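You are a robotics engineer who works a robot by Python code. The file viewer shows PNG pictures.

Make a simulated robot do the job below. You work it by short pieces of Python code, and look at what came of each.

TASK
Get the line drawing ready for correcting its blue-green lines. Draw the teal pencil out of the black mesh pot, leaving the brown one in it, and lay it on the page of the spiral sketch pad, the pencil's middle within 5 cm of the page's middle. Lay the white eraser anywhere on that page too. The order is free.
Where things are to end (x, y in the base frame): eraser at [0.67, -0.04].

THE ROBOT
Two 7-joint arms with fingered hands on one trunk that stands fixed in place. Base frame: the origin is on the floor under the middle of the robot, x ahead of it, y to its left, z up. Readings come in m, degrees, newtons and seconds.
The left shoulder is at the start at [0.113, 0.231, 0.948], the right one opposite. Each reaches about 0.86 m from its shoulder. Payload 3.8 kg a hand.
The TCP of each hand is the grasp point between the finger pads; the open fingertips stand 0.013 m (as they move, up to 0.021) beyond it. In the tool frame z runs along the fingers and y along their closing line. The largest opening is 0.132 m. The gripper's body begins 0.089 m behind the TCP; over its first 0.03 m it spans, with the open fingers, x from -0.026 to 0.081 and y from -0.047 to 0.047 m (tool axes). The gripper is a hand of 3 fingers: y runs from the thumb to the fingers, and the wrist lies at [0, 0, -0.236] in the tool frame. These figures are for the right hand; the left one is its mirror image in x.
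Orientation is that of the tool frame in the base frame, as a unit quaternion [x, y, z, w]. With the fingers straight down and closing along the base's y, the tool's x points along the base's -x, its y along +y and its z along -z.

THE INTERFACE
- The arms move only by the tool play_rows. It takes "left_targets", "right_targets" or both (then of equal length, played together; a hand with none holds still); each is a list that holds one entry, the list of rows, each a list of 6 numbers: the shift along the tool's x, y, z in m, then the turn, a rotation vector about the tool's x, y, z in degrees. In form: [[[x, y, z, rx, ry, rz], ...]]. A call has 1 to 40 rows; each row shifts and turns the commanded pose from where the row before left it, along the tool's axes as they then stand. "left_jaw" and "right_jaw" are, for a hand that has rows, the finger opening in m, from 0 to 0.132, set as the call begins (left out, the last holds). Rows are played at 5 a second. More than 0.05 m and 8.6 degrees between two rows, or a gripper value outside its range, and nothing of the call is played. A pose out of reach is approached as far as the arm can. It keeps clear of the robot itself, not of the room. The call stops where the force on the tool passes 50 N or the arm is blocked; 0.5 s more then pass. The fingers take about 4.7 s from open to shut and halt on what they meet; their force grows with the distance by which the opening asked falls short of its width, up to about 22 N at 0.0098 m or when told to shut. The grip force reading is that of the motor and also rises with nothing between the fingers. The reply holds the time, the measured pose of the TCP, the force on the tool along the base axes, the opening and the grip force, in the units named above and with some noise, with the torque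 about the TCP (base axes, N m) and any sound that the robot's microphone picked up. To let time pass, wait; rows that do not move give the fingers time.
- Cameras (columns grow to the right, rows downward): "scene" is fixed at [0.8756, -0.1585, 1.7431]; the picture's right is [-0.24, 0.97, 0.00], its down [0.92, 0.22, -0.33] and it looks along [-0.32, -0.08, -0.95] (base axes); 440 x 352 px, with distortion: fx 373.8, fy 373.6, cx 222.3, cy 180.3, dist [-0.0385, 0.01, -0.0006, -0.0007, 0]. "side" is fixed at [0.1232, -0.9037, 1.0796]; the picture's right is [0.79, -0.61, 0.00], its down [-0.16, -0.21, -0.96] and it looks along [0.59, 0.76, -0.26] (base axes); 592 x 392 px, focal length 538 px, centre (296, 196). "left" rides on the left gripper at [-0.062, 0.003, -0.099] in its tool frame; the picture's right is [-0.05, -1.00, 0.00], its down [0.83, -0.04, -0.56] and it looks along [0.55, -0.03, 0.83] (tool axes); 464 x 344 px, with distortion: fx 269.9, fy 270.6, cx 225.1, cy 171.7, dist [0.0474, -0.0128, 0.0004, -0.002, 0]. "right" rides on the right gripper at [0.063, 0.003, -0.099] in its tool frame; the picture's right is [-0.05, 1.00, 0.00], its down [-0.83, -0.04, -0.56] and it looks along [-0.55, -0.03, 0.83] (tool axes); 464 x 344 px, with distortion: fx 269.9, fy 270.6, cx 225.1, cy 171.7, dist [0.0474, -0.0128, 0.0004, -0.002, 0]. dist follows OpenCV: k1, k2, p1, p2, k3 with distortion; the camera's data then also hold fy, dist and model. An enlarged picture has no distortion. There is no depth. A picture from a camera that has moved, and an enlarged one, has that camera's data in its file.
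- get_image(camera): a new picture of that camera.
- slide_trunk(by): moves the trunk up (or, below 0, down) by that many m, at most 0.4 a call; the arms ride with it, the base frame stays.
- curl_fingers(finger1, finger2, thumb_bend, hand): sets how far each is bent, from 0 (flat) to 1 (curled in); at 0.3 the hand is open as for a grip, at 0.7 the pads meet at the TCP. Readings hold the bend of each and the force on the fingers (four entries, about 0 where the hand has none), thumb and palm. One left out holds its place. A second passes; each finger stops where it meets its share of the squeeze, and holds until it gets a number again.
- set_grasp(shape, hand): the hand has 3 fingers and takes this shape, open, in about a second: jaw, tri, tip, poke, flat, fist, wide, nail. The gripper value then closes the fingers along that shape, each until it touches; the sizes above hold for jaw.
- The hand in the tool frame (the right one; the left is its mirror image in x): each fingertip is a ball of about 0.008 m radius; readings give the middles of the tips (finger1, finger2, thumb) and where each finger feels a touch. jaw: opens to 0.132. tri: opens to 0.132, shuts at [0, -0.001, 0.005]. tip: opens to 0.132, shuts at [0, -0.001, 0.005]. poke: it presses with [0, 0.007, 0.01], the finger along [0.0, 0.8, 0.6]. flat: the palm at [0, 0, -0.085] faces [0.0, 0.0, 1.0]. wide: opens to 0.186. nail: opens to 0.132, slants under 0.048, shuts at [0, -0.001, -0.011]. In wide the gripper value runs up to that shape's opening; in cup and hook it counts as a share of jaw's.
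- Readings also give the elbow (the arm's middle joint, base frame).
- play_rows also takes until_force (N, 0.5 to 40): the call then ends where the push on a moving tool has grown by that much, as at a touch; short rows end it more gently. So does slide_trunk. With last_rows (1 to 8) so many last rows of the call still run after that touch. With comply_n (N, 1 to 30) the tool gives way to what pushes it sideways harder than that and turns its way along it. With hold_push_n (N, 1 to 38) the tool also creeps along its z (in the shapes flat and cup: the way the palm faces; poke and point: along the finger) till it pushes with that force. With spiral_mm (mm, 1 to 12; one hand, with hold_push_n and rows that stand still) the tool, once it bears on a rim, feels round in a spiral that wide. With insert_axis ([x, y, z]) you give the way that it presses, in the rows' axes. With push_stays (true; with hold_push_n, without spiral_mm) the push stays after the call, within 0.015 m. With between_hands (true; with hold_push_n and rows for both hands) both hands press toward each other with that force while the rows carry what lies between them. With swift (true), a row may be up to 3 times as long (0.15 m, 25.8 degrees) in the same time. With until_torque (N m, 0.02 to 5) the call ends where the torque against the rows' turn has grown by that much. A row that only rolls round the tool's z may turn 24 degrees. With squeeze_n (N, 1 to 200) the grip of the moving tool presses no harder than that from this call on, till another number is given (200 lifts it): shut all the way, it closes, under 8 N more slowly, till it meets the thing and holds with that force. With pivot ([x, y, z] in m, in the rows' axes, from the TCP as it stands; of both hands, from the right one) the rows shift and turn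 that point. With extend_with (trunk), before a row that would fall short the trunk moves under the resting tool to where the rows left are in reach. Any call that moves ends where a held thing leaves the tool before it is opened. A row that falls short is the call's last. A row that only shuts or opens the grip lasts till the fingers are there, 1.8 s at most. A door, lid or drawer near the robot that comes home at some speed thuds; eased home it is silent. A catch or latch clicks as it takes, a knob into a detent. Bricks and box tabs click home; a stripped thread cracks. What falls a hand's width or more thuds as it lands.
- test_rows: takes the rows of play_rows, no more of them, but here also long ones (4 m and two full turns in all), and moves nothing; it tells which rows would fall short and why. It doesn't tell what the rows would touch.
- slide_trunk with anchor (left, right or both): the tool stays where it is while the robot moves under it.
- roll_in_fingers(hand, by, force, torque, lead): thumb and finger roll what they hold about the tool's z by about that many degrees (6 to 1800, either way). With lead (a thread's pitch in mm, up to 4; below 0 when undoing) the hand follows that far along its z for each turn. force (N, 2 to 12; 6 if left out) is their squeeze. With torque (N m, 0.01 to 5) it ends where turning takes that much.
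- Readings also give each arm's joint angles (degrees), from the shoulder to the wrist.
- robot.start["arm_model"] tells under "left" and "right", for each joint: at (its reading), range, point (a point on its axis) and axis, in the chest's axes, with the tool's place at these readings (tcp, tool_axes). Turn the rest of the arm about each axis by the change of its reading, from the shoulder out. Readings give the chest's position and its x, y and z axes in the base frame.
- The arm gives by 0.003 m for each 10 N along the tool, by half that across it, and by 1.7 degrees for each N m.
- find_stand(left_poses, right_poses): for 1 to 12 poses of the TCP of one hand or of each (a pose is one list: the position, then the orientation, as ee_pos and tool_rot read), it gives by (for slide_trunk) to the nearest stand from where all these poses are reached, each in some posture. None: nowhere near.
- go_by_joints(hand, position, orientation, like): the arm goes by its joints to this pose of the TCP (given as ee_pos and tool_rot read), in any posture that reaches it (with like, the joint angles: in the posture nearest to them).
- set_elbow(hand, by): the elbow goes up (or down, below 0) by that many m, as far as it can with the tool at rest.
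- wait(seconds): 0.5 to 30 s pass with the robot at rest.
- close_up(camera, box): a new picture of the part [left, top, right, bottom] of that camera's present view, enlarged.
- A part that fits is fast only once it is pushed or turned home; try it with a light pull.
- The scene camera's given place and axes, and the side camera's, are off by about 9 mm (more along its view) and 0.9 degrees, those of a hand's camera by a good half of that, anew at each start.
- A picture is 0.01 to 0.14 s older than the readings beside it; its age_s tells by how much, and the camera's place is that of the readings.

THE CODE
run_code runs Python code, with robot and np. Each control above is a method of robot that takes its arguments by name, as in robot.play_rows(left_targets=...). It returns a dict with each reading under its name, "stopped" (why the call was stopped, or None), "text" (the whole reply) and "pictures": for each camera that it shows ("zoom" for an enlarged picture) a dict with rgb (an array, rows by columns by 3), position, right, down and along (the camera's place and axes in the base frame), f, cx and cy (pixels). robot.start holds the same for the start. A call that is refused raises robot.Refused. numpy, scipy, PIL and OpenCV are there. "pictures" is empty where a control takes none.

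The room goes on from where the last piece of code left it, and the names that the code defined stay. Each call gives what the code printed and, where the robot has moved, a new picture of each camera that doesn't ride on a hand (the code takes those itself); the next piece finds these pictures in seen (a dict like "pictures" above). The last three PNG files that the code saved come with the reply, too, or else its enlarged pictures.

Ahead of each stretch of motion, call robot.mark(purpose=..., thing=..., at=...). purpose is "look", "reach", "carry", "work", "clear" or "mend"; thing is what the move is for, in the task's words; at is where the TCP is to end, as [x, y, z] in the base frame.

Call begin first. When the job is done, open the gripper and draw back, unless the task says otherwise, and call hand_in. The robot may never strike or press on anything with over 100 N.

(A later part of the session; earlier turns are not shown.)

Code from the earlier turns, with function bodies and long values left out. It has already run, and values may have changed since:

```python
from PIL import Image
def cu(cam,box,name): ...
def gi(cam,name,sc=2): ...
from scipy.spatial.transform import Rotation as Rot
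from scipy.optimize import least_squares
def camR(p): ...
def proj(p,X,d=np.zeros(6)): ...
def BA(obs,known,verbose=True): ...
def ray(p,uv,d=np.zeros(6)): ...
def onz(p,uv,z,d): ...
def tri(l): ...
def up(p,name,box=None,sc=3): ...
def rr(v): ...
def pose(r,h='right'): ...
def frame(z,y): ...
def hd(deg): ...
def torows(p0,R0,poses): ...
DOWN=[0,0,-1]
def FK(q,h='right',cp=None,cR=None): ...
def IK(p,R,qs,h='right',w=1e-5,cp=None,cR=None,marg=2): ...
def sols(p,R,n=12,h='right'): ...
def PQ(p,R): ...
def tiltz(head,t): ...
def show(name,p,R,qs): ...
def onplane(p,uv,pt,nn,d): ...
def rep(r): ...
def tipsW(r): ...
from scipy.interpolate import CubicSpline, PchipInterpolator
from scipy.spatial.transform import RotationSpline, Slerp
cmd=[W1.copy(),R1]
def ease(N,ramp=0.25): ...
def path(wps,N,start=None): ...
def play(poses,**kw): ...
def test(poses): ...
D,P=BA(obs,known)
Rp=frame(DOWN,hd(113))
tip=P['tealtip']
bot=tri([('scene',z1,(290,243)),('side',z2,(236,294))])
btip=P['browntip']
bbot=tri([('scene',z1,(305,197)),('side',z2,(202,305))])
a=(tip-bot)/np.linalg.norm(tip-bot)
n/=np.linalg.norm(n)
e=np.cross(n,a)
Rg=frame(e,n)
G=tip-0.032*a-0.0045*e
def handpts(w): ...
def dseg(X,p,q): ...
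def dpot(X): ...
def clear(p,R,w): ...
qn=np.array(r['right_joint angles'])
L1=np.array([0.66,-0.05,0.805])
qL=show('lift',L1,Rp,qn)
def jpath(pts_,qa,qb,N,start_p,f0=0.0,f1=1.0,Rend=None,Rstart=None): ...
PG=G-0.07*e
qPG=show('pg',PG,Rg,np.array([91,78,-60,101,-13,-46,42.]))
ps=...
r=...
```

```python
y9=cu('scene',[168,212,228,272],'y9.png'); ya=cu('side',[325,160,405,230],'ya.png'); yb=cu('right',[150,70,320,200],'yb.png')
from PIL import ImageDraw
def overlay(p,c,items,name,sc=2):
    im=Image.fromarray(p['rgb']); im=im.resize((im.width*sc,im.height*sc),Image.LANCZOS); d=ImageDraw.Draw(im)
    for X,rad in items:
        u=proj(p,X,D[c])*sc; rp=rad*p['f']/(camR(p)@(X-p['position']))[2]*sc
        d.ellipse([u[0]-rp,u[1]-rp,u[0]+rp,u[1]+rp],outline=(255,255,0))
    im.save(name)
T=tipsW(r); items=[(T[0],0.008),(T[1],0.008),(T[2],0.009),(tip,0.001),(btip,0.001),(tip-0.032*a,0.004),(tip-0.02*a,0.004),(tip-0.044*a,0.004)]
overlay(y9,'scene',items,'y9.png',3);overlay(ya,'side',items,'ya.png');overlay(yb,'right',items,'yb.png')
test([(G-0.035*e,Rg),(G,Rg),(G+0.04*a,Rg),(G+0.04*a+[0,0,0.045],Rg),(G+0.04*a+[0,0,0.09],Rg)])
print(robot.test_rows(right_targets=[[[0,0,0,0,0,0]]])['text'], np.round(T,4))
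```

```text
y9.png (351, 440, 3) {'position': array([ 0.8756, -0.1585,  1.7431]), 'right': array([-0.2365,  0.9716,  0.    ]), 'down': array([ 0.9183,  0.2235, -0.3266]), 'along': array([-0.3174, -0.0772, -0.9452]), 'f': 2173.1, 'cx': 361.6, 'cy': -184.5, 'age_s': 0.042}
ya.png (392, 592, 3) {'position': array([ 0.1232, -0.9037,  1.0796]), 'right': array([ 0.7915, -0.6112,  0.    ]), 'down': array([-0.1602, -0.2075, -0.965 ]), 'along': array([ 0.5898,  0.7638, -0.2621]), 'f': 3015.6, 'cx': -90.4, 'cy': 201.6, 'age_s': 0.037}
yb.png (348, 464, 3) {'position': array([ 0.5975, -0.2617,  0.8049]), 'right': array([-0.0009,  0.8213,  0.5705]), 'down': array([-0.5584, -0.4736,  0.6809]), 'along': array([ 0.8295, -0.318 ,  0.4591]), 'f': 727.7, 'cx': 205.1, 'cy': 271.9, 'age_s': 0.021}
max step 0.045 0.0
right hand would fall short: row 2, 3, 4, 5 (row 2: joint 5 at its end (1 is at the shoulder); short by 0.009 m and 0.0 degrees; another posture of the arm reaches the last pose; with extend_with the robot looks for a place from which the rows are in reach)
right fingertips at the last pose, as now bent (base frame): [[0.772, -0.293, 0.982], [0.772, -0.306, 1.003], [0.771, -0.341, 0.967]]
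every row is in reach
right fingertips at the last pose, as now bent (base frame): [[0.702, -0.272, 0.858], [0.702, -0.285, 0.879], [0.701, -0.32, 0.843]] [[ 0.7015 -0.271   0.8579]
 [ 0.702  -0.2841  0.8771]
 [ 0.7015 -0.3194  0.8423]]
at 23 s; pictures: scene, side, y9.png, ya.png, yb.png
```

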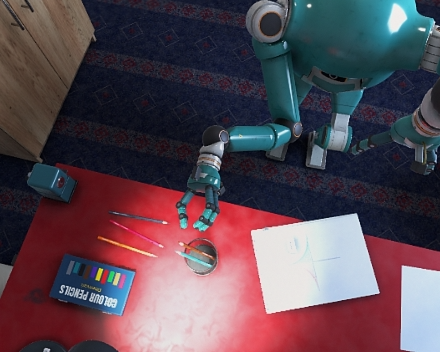

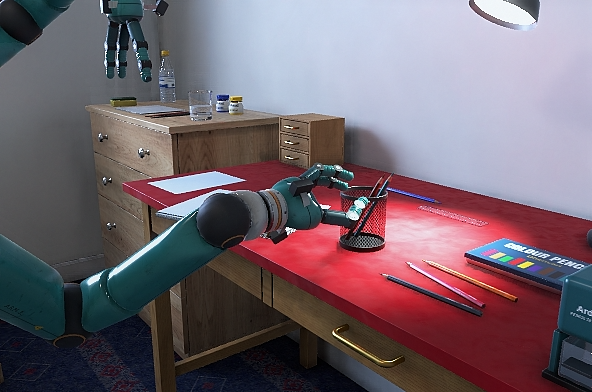

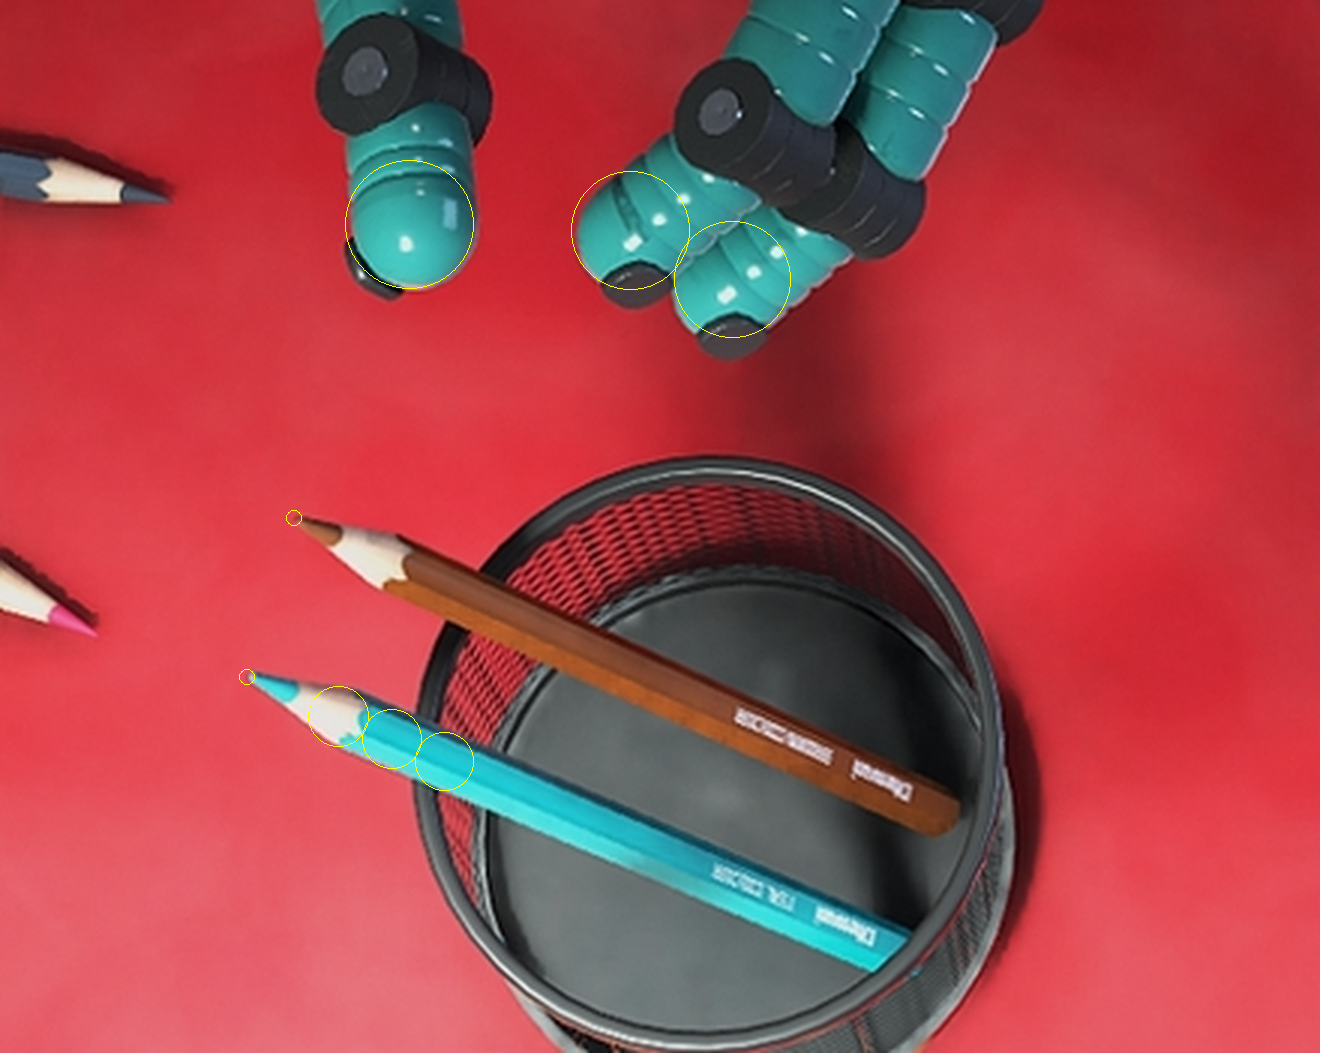

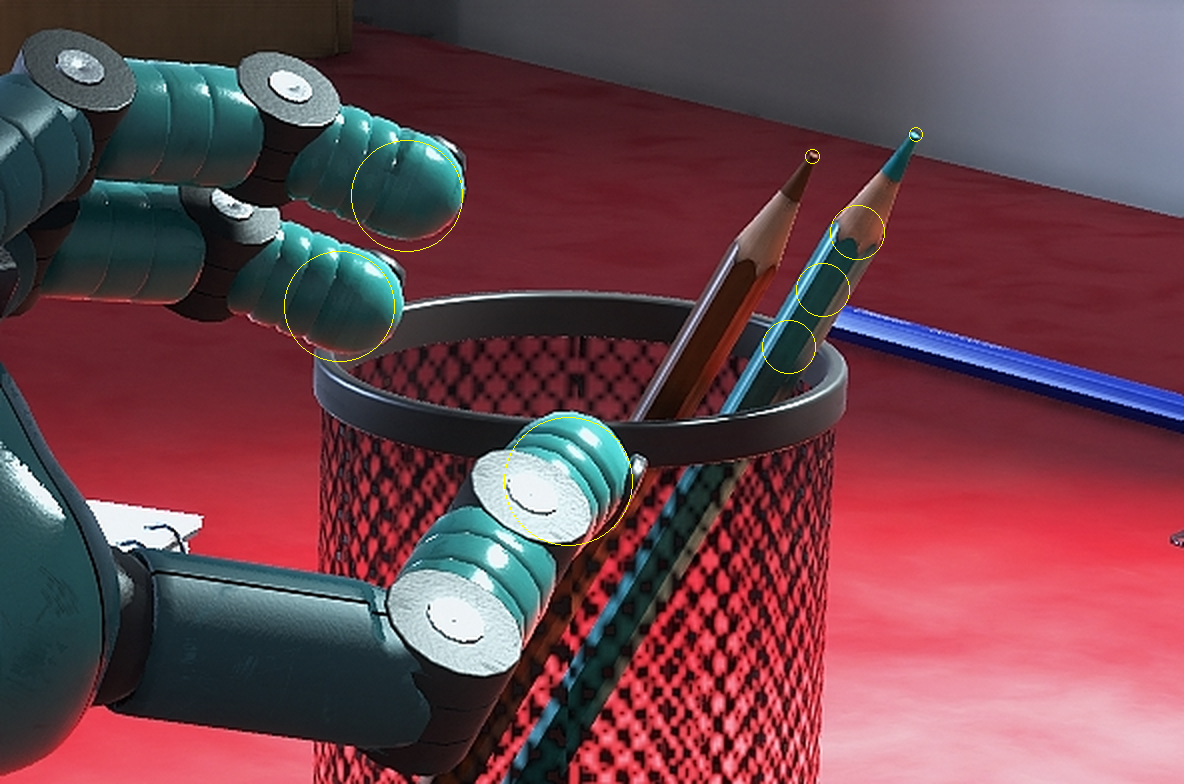

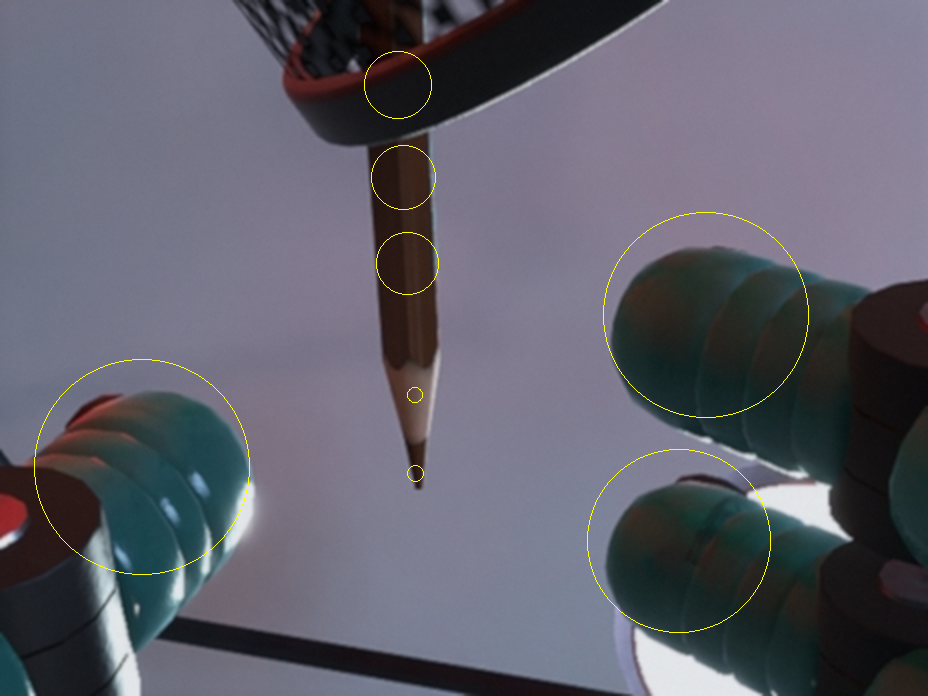

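```python
chestp=np.array(r['chest position']); chestR=np.array(r['chest axes']).T
qn=np.array(r['right_joint angles'])
C=tip-0.0335*a
def grasp(psi,dl):
    ps_,d_=np.radians(psi),np.radians(dl)
    z=np.cos(d_)*(np.cos(ps_)*e+np.sin(ps_)*n)-np.sin(d_)*a; y=np.cos(ps_)*n-np.sin(ps_)*e
    return C-0.0042*z,frame(z,y)
for psi,dl in [(5,0),(10,0),(15,0),(5,3),(10,3),(0,5)]:
    g,R=grasp(psi,dl); print('----',psi,dl,clear(g,R,0.008),clear(g,R,0.032))
    ps=path([(g-0.035*e,R),(g,R)],10)
    test(ps+[(g+0.02*a,R),(g+0.04*a,R),(g+0.04*a+[0,0,0.045],R),(g+0.04*a+[0,0,0.09],R)])
    qq=show('g',g,R,qn); show('u',g+0.04*a+[0,0,0.09],R,qq)
```

```text
---- 5 0 [ 21.   5.   9.  -0. 190.] [ 21.  12.  19.  12. 190.]
max step 0.045 1.5
every row is in reach
right fingertips at the last pose, as now bent (base frame): [[0.77, -0.293, 0.981], [0.77, -0.306, 1.001], [0.773, -0.341, 0.965]]
g [  83.   -5.   52.  102. -155.   54.   70.] err 0.0 elbow [ 0.33 -0.15  0.7 ] wrist [ 0.53 -0.32  0.84]
u [  87.   13.   38.  102. -162.   63.   95.] err 0.0 elbow [ 0.38 -0.23  0.74] wrist [ 0.53 -0.34  0.97]
---- 10 0 [ 15.   5.   9.  -0. 199.] [ 15.  12.  17.  12. 199.]
max step 0.045 2.7
every row is in reach
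right fingertips at the last pose, as now bent (base frame): [[0.768, -0.293, 0.981], [0.768, -0.306, 1.001], [0.775, -0.34, 0.966]]
g [  82.   -2.   53.  100. -146.   55.   66.] err 0.0 elbow [ 0.33 -0.16  0.7 ] wrist [ 0.54 -0.33  0.83]
u [  94.    6.   52.  101. -157.   67.   78.] err 0.0 elbow [ 0.39 -0.18  0.76] wrist [ 0.54 -0.36  0.96]
---- 15 0 [ 10.   5.   7.  -0. 208.] [ 10.  12.  15.  12. 208.]
max step 0.045 3.9
every row is in reach
right fingertips at the last pose, as now bent (base frame): [[0.766, -0.293, 0.981], [0.766, -0.306, 1.001], [0.778, -0.34, 0.966]]
g [  83.   -1.   57.   97. -138.   58.   59.] err 0.0 elbow [ 0.34 -0.17  0.7 ] wrist [ 0.54 -0.35  0.82]
u [  94.    7.   55.   99. -150.   68.   72.] err 0.0 elbow [ 0.39 -0.19  0.76] wrist [ 0.54 -0.37  0.94]
---- 5 3 [ 27.   5.   9.  -0. 195.] [ 27.  12.  18.  12. 195.]
max step 0.045 1.7
every row is in reach
right fingertips at the last pose, as now bent (base frame): [[0.77, -0.293, 0.981], [0.771, -0.306, 1.002], [0.773, -0.341, 0.966]]
g [  84.   -4.   53.  102. -157.   58.   72.] err 0.0 elbow [ 0.34 -0.15  0.71] wrist [ 0.53 -0.32  0.85]
u [  89.   13.   40.  102. -162.   68.   94.] err 0.0 elbow [ 0.38 -0.23  0.75] wrist [ 0.53 -0.34  0.98]
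---- 10 3 [ 21.   5.   8.  -0. 204.] [ 21.  12.  17.  12. 204.]
max step 0.045 2.9
every row is in reach
right fingertips at the last pose, as now bent (base frame): [[0.768, -0.293, 0.981], [0.769, -0.306, 1.002], [0.775, -0.341, 0.966]]
g [  83.   -1.   53.  100. -148.   59.   68.] err 0.0 elbow [ 0.34 -0.17  0.7 ] wrist [ 0.54 -0.34  0.84]
u [  95.    8.   51.  100. -158.   71.   79.] err 0.0 elbow [ 0.39 -0.19  0.77] wrist [ 0.54 -0.36  0.97]
---- 0 5 [ 37.   5.   8.  -0. 190.] [ 37.  11.  17.  12. 190.]
max step 0.045 1.5
right hand would fall short: row 4 (row 4: joint 5 at its end (1 is at the shoulder); short by 0.008 m and 1.0 degrees; another posture of the arm reaches the last pose; with extend_with the robot looks for a place from which the rows are in reach)
right fingertips at the last pose, as now bent (base frame): [[0.771, -0.293, 0.981], [0.773, -0.305, 1.002], [0.771, -0.341, 0.966]]
g [  71.   16.   26.  102. -162.   53.  108.] err 0.0046 elbow [ 0.31 -0.27  0.67] wrist [ 0.53 -0.32  0.87]
u [  82.   30.   21.  102. -162.   66.  120.] err 0.0 elbow [ 0.37 -0.32  0.75] wrist [ 0.53 -0.33  1.  ]
at 23 s; pictures: scene, side
```

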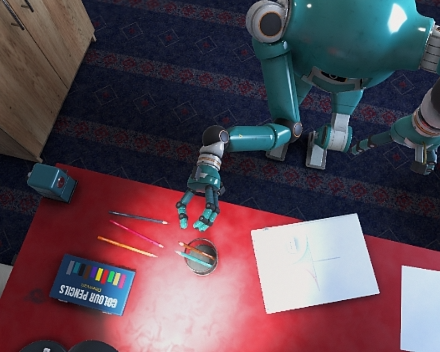

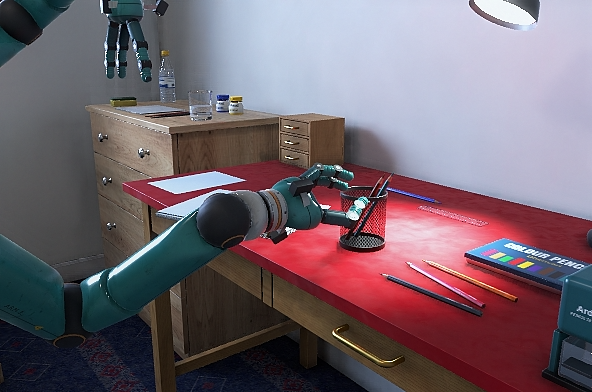

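```python
G,Rg2=grasp(7,2)
ps=path([(G-0.035*e,Slerp([0,1],Rot.concatenate([Rg,Rg2]))(0.85)),(G,Rg2)],10)
print(np.min([clear(p,R,0.025) for p,R in ps],0))
robot.mark(purpose='reach',thing='teal pencil',at=G.tolist())
if test(ps):
    r=play(ps,right_jaw=0.025)
    def look(tag):
        T=tipsW(r); items=[(T[0],0.008),(T[1],0.008),(T[2],0.009),(tip,0.001),(btip,0.001)]
        A=cu('scene',[165,222,225,282],'s%s.png'%tag); B=cu('side',[335,155,425,235],'d%s.png'%tag); H=cu('right',[130,70,340,260],'r%s.png'%tag)
        overlay(A,'scene',items,'s%s.png'%tag,3);overlay(B,'side',items,'d%s.png'%tag);overlay(H,'right',items,'r%s.png'%tag)
        return A,B,H
    L1=look('1')
    p,R=pose(r); print('pencil in tool',R.inv().apply(np.array([C+0.012*a,C,C-0.012*a])-p).round(4))
```

```text
[ 23.   7.   8.   8. 197.]
max step 0.009 1.7
every row is in reach
right fingertips at the last pose, as now bent (base frame): [[0.769, -0.272, 0.857], [0.77, -0.284, 0.878], [0.774, -0.32, 0.842]]
t 25.5 stopped None
  right_ee_pos [0.7673, -0.2998, 0.8549]
  right_tool_rot [0.152, 0.678, 0.236, 0.679]
  right_contact_force [-0.2, -0.6, 1.0]
  right_width 0.0236
  right_grip_force 0.1
  right_finger forces [0.1, 0.0, 0.0, 0.1, 0.0, 0.1]
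  right_fingertips [[0.0119, 0.0196, 0.0059], [-0.0119, 0.0193, 0.005], [0.0003, -0.0215, 0.0047]]
  right_joint angles [82.7, -3.0, 51.9, 101.6, -153.3, 56.9, 71.0]
  right_elbow [0.3329, -0.1557, 0.7026]
  chest position [0.0689, 0.0002, 0.9348]
  ["right joints allow a turn about the tool's z of: [140.0, -310.0]"]
  cmd [ 0.7692 -0.2999  0.8538] rot err [ 0.11  0.2  -0.38]
s1.png (351, 440, 3) {'position': array([ 0.8756, -0.1585,  1.7431]), 'right': array([-0.2365,  0.9716,  0.    ]), 'down': array([ 0.9183,  0.2235, -0.3266]), 'along': array([-0.3174, -0.0772, -0.9452]), 'f': 2170.0, 'cx': 378.7, 'cy': -242.7, 'age_s': 0.038}
d1.png (392, 592, 3) {'position': array([ 0.1232, -0.9037,  1.0796]), 'right': array([ 0.7915, -0.6112,  0.    ]), 'down': array([-0.1602, -0.2075, -0.965 ]), 'along': array([ 0.5898,  0.7638, -0.2621]), 'f': 2638.7, 'cx': -115.6, 'cy': 200.9, 'age_s': 0.033}
r1.png (348, 464, 3) {'position': array([ 0.6675, -0.2758,  0.7988]), 'right': array([-0.1159,  0.8151,  0.5677]), 'down': array([-0.5201, -0.5367,  0.6644]), 'along': array([ 0.8462, -0.2183,  0.4861]), 'f': 498.3, 'cx': 213.5, 'cy': 186.1, 'age_s': 0.051}
pencil in tool [[-0.0112 -0.0008  0.0056]
 [ 0.0008 -0.0009  0.006 ]
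 [ 0.0128 -0.0009  0.0064]]
at 26 s; pictures: scene, side, s1.png, d1.png, r1.png
```

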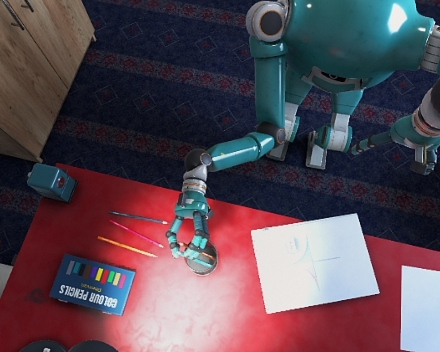

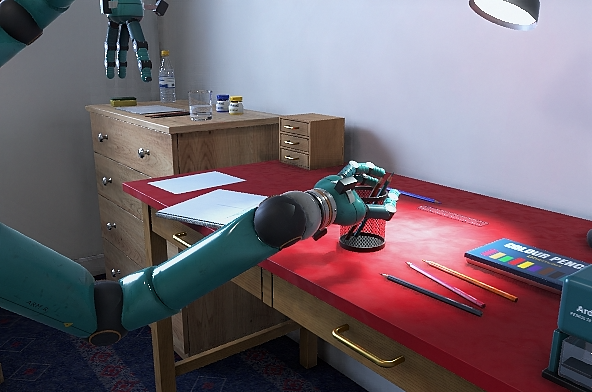

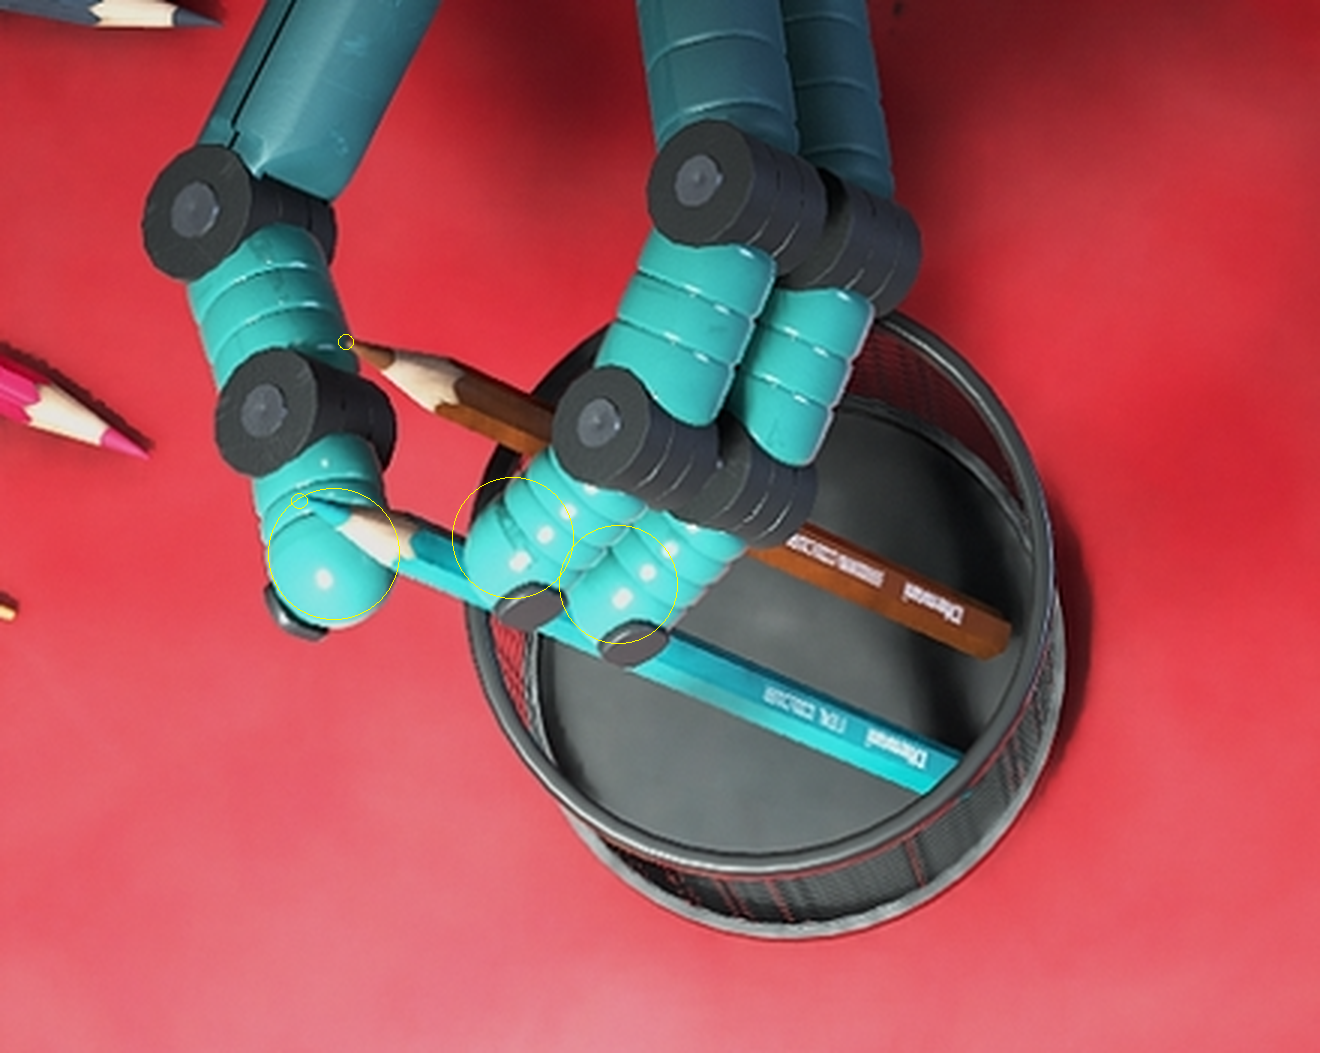

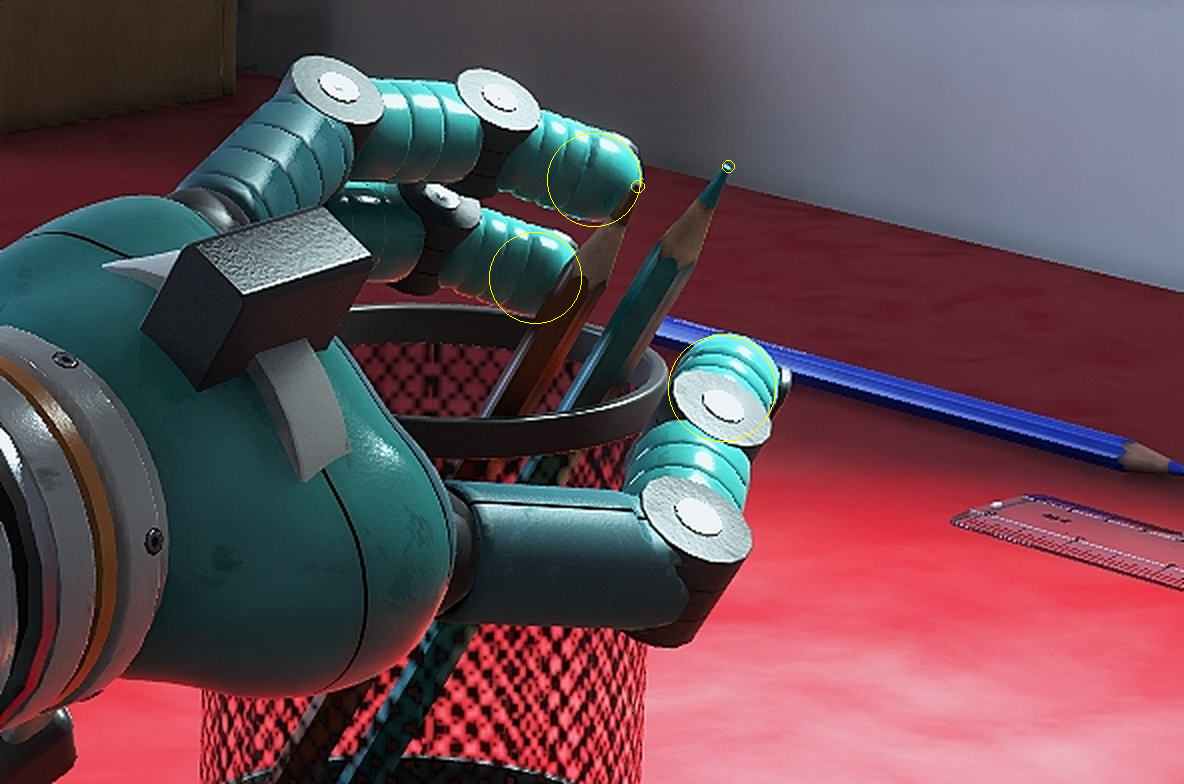

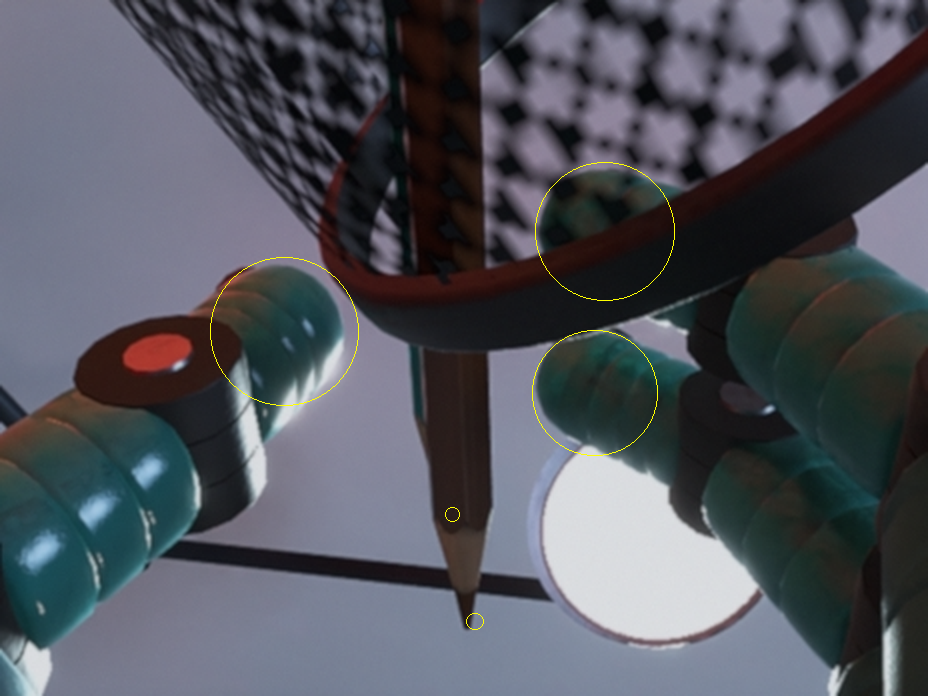

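```python
r=play([(cmd[0],cmd[1])],right_jaw=0.0,squeeze_n=9)
L2=look('2')
```

```text
t 27.0 stopped None
  right_ee_pos [0.7671, -0.2999, 0.8548]
  right_tool_rot [0.151, 0.678, 0.237, 0.679]
  right_contact_force [0.1, -0.1, 0.3]
  right_width 0.002
  right_grip_force 8.7
  right_finger forces [4.0, 4.0, 0.1, 0.0, 8.1, 0.1]
  right_fingertips [[0.0115, 0.0088, 0.0055], [-0.012, 0.008, 0.0059], [-0.0001, -0.0102, 0.0038]]
  right_joint angles [82.7, -3.1, 51.9, 101.6, -153.3, 56.9, 71.0]
  right_elbow [0.3304, -0.1594, 0.6995]
  chest position [0.0689, 0.0002, 0.9348]
  ['right_touch: [[0.012, 0.0028, 0.0053], [-0.0117, 0.0023, 0.0051], [0.0004, -0.0046, 0.0048]]', "right joints allow a turn about the tool's z of: [140.0, -310.0]"]
  cmd [ 0.7692 -0.2999  0.8538] rot err [ 0.11  0.16 -0.22]
s2.png (351, 440, 3) {'position': array([ 0.8756, -0.1585,  1.7431]), 'right': array([-0.2365,  0.9716,  0.    ]), 'down': array([ 0.9183,  0.2235, -0.3266]), 'along': array([-0.3174, -0.0772, -0.9452]), 'f': 2170.0, 'cx': 378.7, 'cy': -242.7, 'age_s': 0.044}
d2.png (392, 592, 3) {'position': array([ 0.1232, -0.9037,  1.0796]), 'right': array([ 0.7915, -0.6112,  0.    ]), 'down': array([-0.1602, -0.2075, -0.965 ]), 'along': array([ 0.5898,  0.7638, -0.2621]), 'f': 2638.7, 'cx': -115.6, 'cy': 200.9, 'age_s': 0.039}
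r2.png (348, 464, 3) {'position': array([ 0.6673, -0.2759,  0.7987]), 'right': array([-0.1153,  0.8151,  0.5678]), 'down': array([-0.5201, -0.5365,  0.6645]), 'along': array([ 0.8463, -0.2187,  0.4858]), 'f': 498.3, 'cx': 213.5, 'cy': 186.1, 'age_s': 0.024}
at 27 s; pictures: scene, side, s2.png, d2.png, r2.png
```

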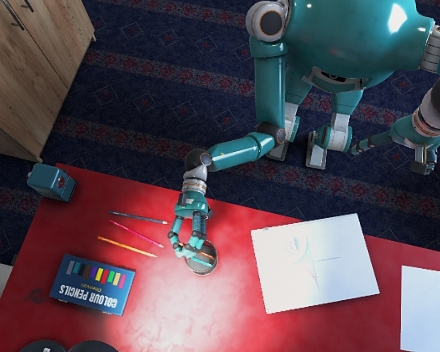

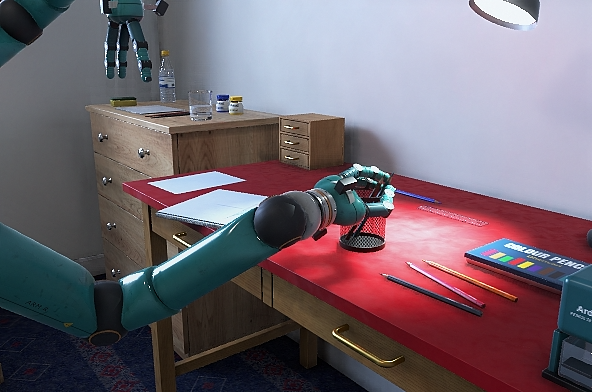

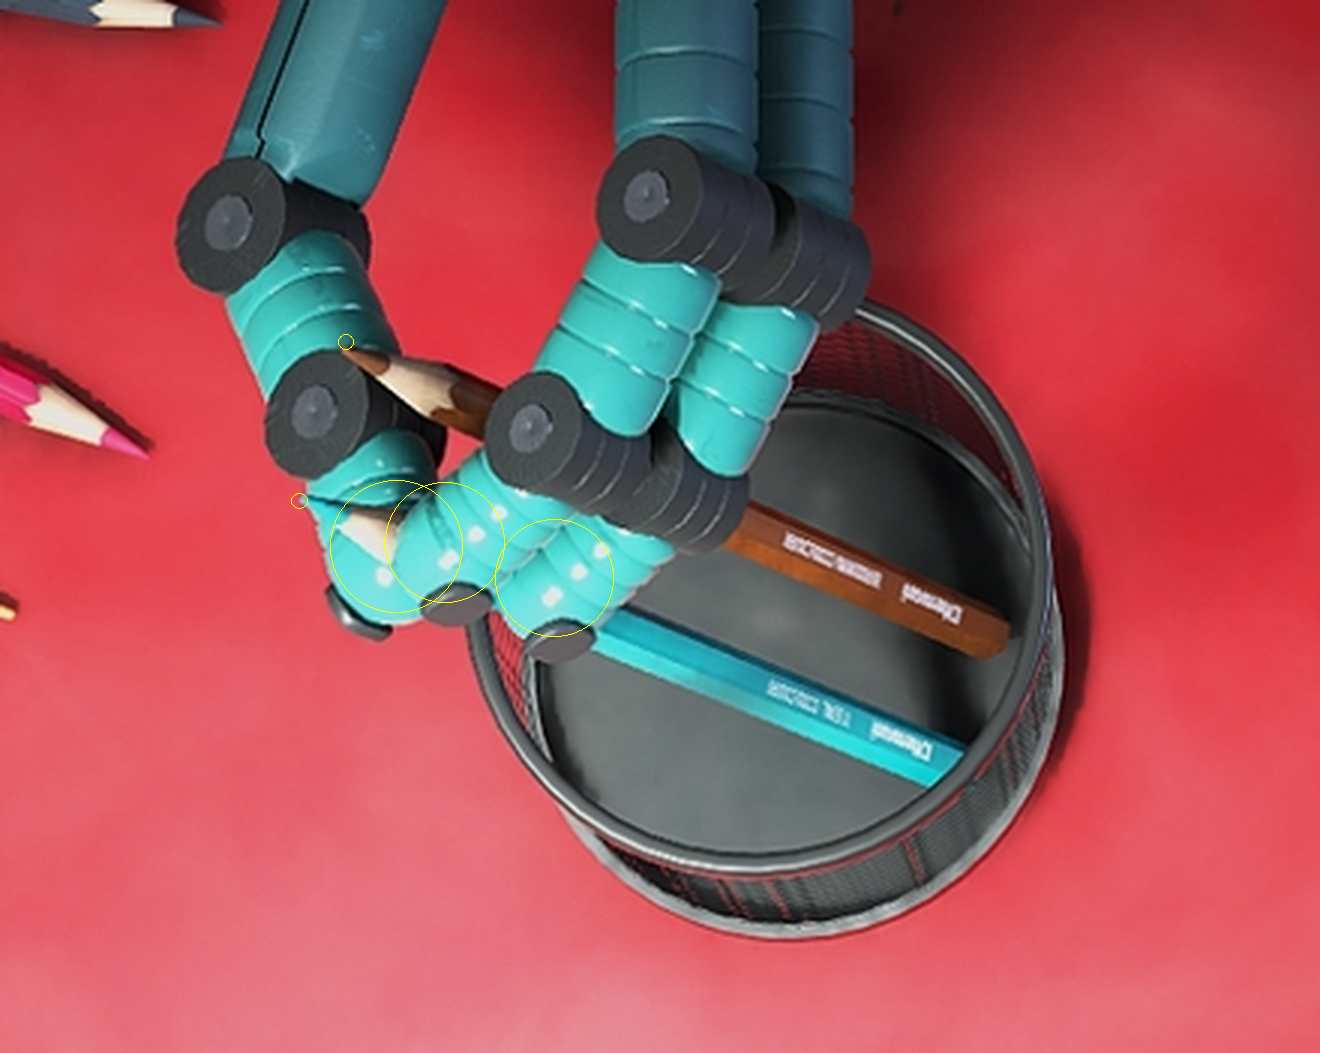

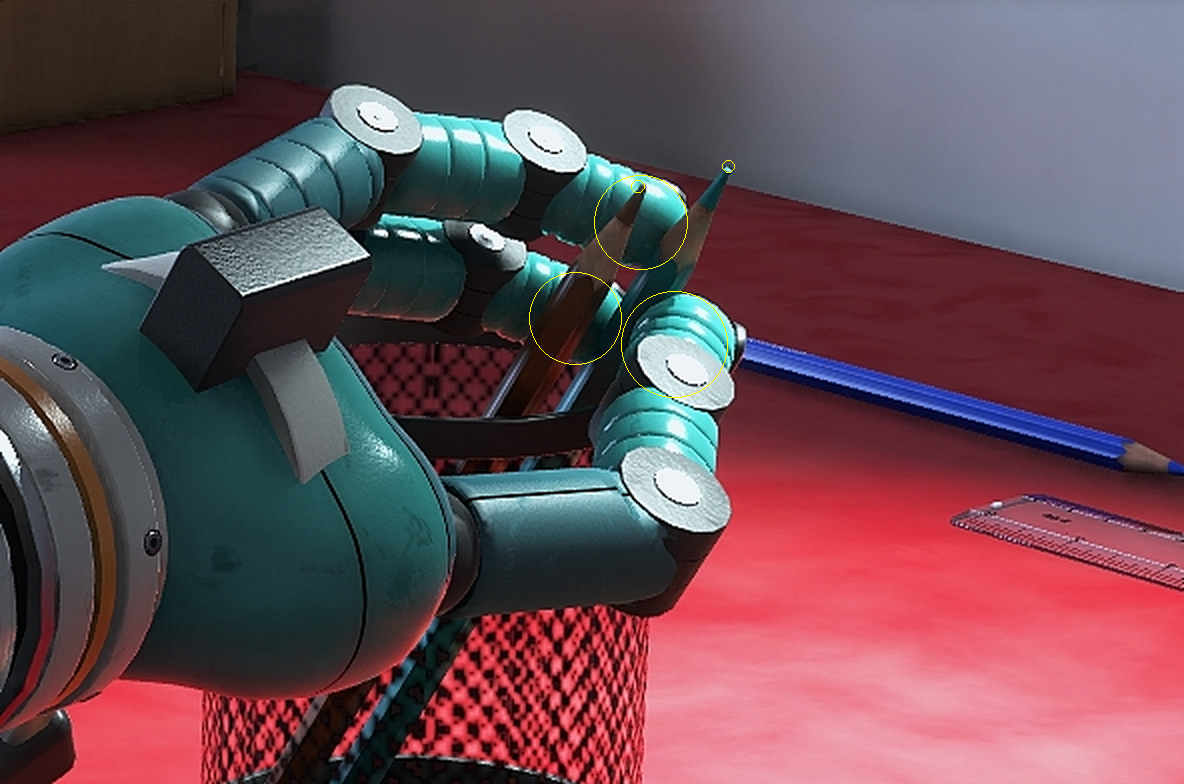

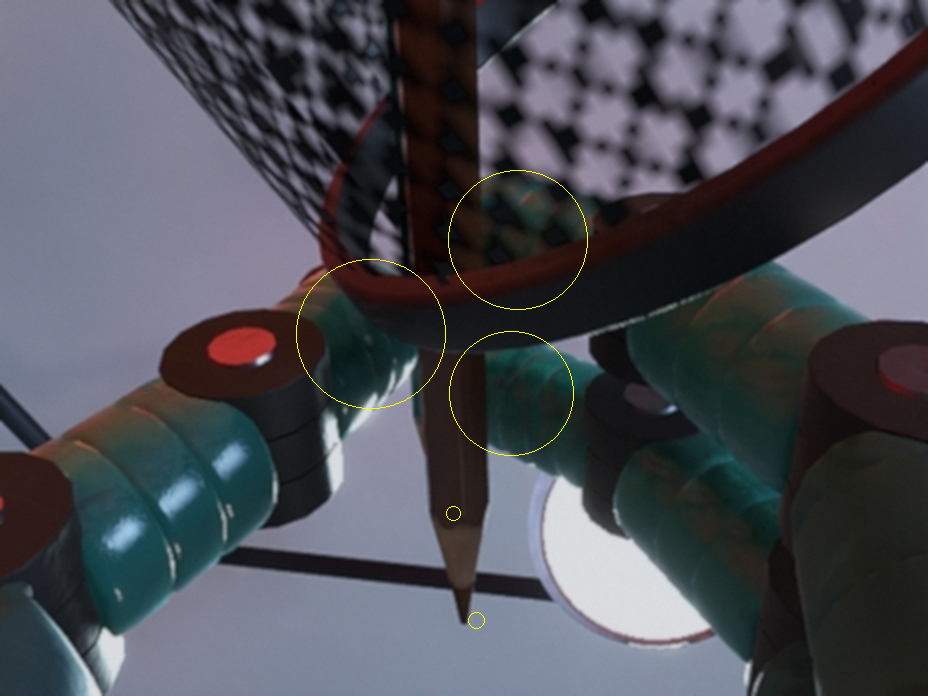

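```python
qn=np.array(r['right_joint angles'])
mid=np.mean([P[k] for k in ('padA','padB','padC','padD')],0); print('page middle',mid)
p,R=pose(r); pen=R.inv().apply(np.array([tip,bot])-p); print(pen)
def penclear(p,R):
    X=p+R.apply(pen[0]+np.linspace(0,1,33)[:,None]*(pen[1]-pen[0]))
    return np.round(1000*np.array([X[:,2].min()-0.004-0.75,dpot(X).min()-0.004,dseg(X,bbot,btip).min()-0.008]))
U=G+0.065*a+0.002*n+np.array([0,0.01,0.068])
lift=path([(G+0.03*a+0.0015*n,Rg2),(G+0.062*a+0.003*n,Rg2),(U,Rg2)],11)
test(lift)
for p,R in lift: print(p.round(3),clear(p,R,0.004),penclear(p,R))
qU=show('U',U,Rg2,qn)
def placepose(bh,roll,slope):
    x=hd(bh)*np.cos(np.radians(slope))+np.array(DOWN)*np.sin(np.radians(slope)); z=tiltz(bh-90,roll); z-=x*(z@x)
    R=frame(z,np.cross(z,x)); pp=mid-R.apply(pen.mean(0)); pp[2]=0.766
    return pp,R
for bh,roll,qs in [(20,0,[125,25,-50,45,-110,100,-55]),(0,0,[125,25,-50,45,-110,100,-35]),(150,20,[117,19,-19,36,-134,93,149]),(140,17,[117,19,-19,36,-134,93,149])]:
    pp,R=placepose(bh,roll,1.5); qP=show('place %d'%bh,pp,R,np.array(qs,float)); print(pp,np.degrees((R*Rg2.inv()).magnitude()))
    ps,Q=jpath([[0.75,-0.24,0.995],[0.71,-0.13,0.95],pp+[0.003,-0.03,0.085],pp+[0,0,0.012]],qU,qP,28,U,0.02,0.97,R,Rg2)
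    test(lift+ps)
    print(np.min([clear(p,R,0.004) for p,R in ps],0),np.min([penclear(p,R) for p,R in ps],0))
```

```text
page middle [0.70053994 0.02737013 0.74976564]
[[-0.03274017 -0.00070154  0.00504979]
 [ 0.12829434 -0.00100371  0.01068006]]
max step 0.015 0.0
every row is in reach
right fingertips at the last pose, as now bent (base frame): [[0.771, -0.307, 0.974], [0.773, -0.32, 0.993], [0.773, -0.33, 0.973]]
[ 0.769 -0.302  0.857] [ 26.   8.   8.  -3. 200.] [-6.  1. 15.]
[ 0.769 -0.307  0.867] [ 36.  15.   8.  -3. 206.] [ 4.  1. 15.]
[ 0.769 -0.314  0.88 ] [ 48.  27.   7.  -4. 216.] [16.  2. 15.]
[ 0.769 -0.323  0.892] [ 61.  41.   9.  -2. 228.] [29.  1. 15.]
[ 0.769 -0.33   0.905] [ 74.  50.  14.   6. 238.] [42.  2. 15.]
[ 0.769 -0.33   0.919] [ 88.  53.  26.  19. 242.] [56.  8. 17.]
[ 0.769 -0.33   0.933] [102.  58.  37.  33. 247.] [70. 15. 20.]
[ 0.769 -0.329  0.947] [116.  65.  48.  48. 253.] [84. 21. 26.]
[ 0.769 -0.327  0.962] [131.  73.  59.  62. 257.] [99. 25. 33.]
[ 0.769 -0.324  0.974] [143.  81.  69.  71. 261.] [110.  32.  41.]
[ 0.769 -0.323  0.978] [147.  84.  72.  75. 262.] [115.  35.  44.]
U [  95.    7.   50.  102. -162.   69.   81.] err 0.0 elbow [ 0.39 -0.19  0.77] wrist [ 0.53 -0.35  0.97]
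place 20 [ 125.   21.  -53.   41. -109.  105.  -65.] err 0.0 elbow [ 0.43 -0.17  0.94] wrist [0.66 0.01 1.  ]
[0.65614463 0.01030421 0.766     ] 149.55022409782367
max step 0.022 11.4
every row is in reach
right fingertips at the last pose, as now bent (base frame): [[0.67, 0.007, 0.773], [0.647, 0.0, 0.773], [0.652, 0.022, 0.774]]
[24. 84. 72. 76. 27.] [10. 28. 39.]
place 0 [ 126.   19.  -53.   39. -109.  105.  -45.] err 0.0 elbow [ 0.43 -0.16  0.94] wrist [0.66 0.03 1.  ]
[0.6529851 0.0265175 0.766    ] 163.25513948256113
max step 0.022 10.7
every row is in reach
right fingertips at the last pose, as now bent (base frame): [[0.664, 0.019, 0.773], [0.64, 0.02, 0.773], [0.652, 0.039, 0.774]]
[24. 84. 72. 76. 35.] [10. 26. 44.]
place 150 [ 117.   19.  -20.   38. -135.   94.  150.] err 0.0 elbow [ 0.43 -0.18  0.9 ] wrist [ 0.7  -0.07  0.99]
[0.74078297 0.00195387 0.766     ] 80.94657474810656
max step 0.024 7.1
every row is in reach
right fingertips at the last pose, as now bent (base frame): [[0.735, 0.018, 0.776], [0.755, 0.005, 0.776], [0.736, -0.005, 0.771]]
[20. 84. 70. 75. 37.] [10. 35. 46.]
place 140 [ 116.   19.  -21.   41. -138.   96.  161.] err 0.0 elbow [ 0.43 -0.18  0.9 ] wrist [ 0.69 -0.05  0.99]
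[ 0.7360165  -0.00433659  0.766     ] 81.96894191114596
max step 0.024 7.1
every row is in reach
right fingertips at the last pose, as now bent (base frame): [[0.733, 0.012, 0.776], [0.751, -0.004, 0.775], [0.729, -0.011, 0.771]]
[21. 84. 70. 75. 32.] [10. 35. 46.]
at 27 s; pictures: scene, side
```

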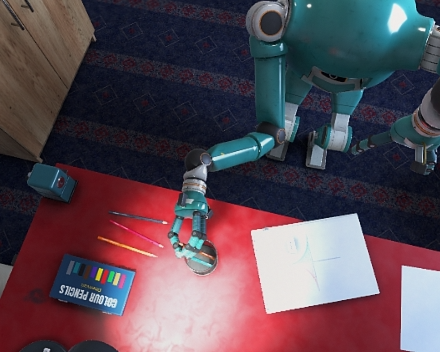

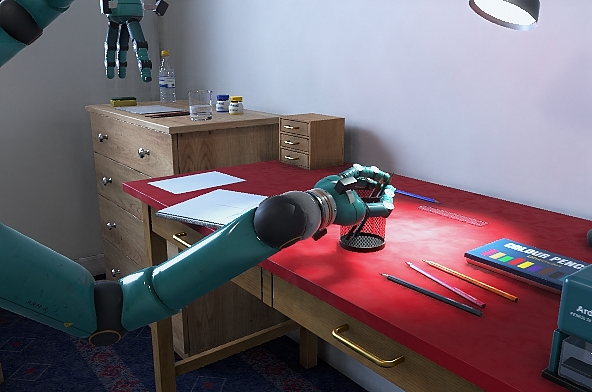

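```python
pp,Rpl=placepose(140,16,1.5)
robot.mark(purpose='carry',thing='teal pencil',at=pp.tolist())
lift=path([(G+0.03*a+0.0018*n,Rg2),(G+0.062*a+0.003*n,Rg2),(U,Rg2)],12)
r=play(lift)
A=cu('scene',[140,215,240,295],'s3.png'); B=cu('side',[310,80,450,260],'d3.png'); H=gi('right','r3.png')
p,R=pose(r); items=[(X,0.002) for X in p+R.apply(pen)]+[(btip,0.001)]
overlay(A,'scene',items,'s3.png',2);overlay(B,'side',items,'d3.png');overlay(H,'right',items,'r3.png')
```

```text
t 29.9 stopped None
  right_ee_pos [0.7664, -0.3219, 0.9792]
  right_tool_rot [0.151, 0.678, 0.237, 0.679]
  right_contact_force [0.1, -0.3, -0.3]
  right_width 0.0017
  right_grip_force 9.1
  right_finger forces [4.2, 4.2, 0.0, 0.0, 8.4, 0.1]
  right_fingertips [[0.012, 0.0087, 0.0058], [-0.012, 0.008, 0.0059], [-0.0001, -0.0102, 0.0038]]
  right_joint angles [95.7, 6.0, 50.8, 102.1, -163.0, 69.7, 81.2]
  right_elbow [0.3919, -0.1819, 0.7667]
  chest position [0.0681, 0.0002, 0.9328]
  ['right_touch: [[0.012, 0.0025, 0.0053], [-0.0119, 0.0025, 0.0051], [-0.0004, -0.0048, 0.0055]]', "right joints allow a turn about the tool's z of: [90.0, -360.0]"]
  cmd [ 0.769  -0.3226  0.9781] rot err [ 0.11  0.16 -0.22]
s3.png (351, 440, 3) {'position': array([ 0.8756, -0.1585,  1.7431]), 'right': array([-0.2365,  0.9716,  0.    ]), 'down': array([ 0.9183,  0.2235, -0.3266]), 'along': array([-0.3174, -0.0772, -0.9452]), 'f': 1624.1, 'cx': 361.0, 'cy': -151.1, 'age_s': 0.039}
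d3.png (392, 592, 3) {'position': array([ 0.1232, -0.9037,  1.0796]), 'right': array([ 0.7915, -0.6112,  0.    ]), 'down': array([-0.1602, -0.2075, -0.965 ]), 'along': array([ 0.5898,  0.7638, -0.2621]), 'f': 1172.7, 'cx': 113.1, 'cy': 252.6, 'age_s': 0.034}
at 30 s; pictures: scene, side, s3.png, d3.png, r3.png
```

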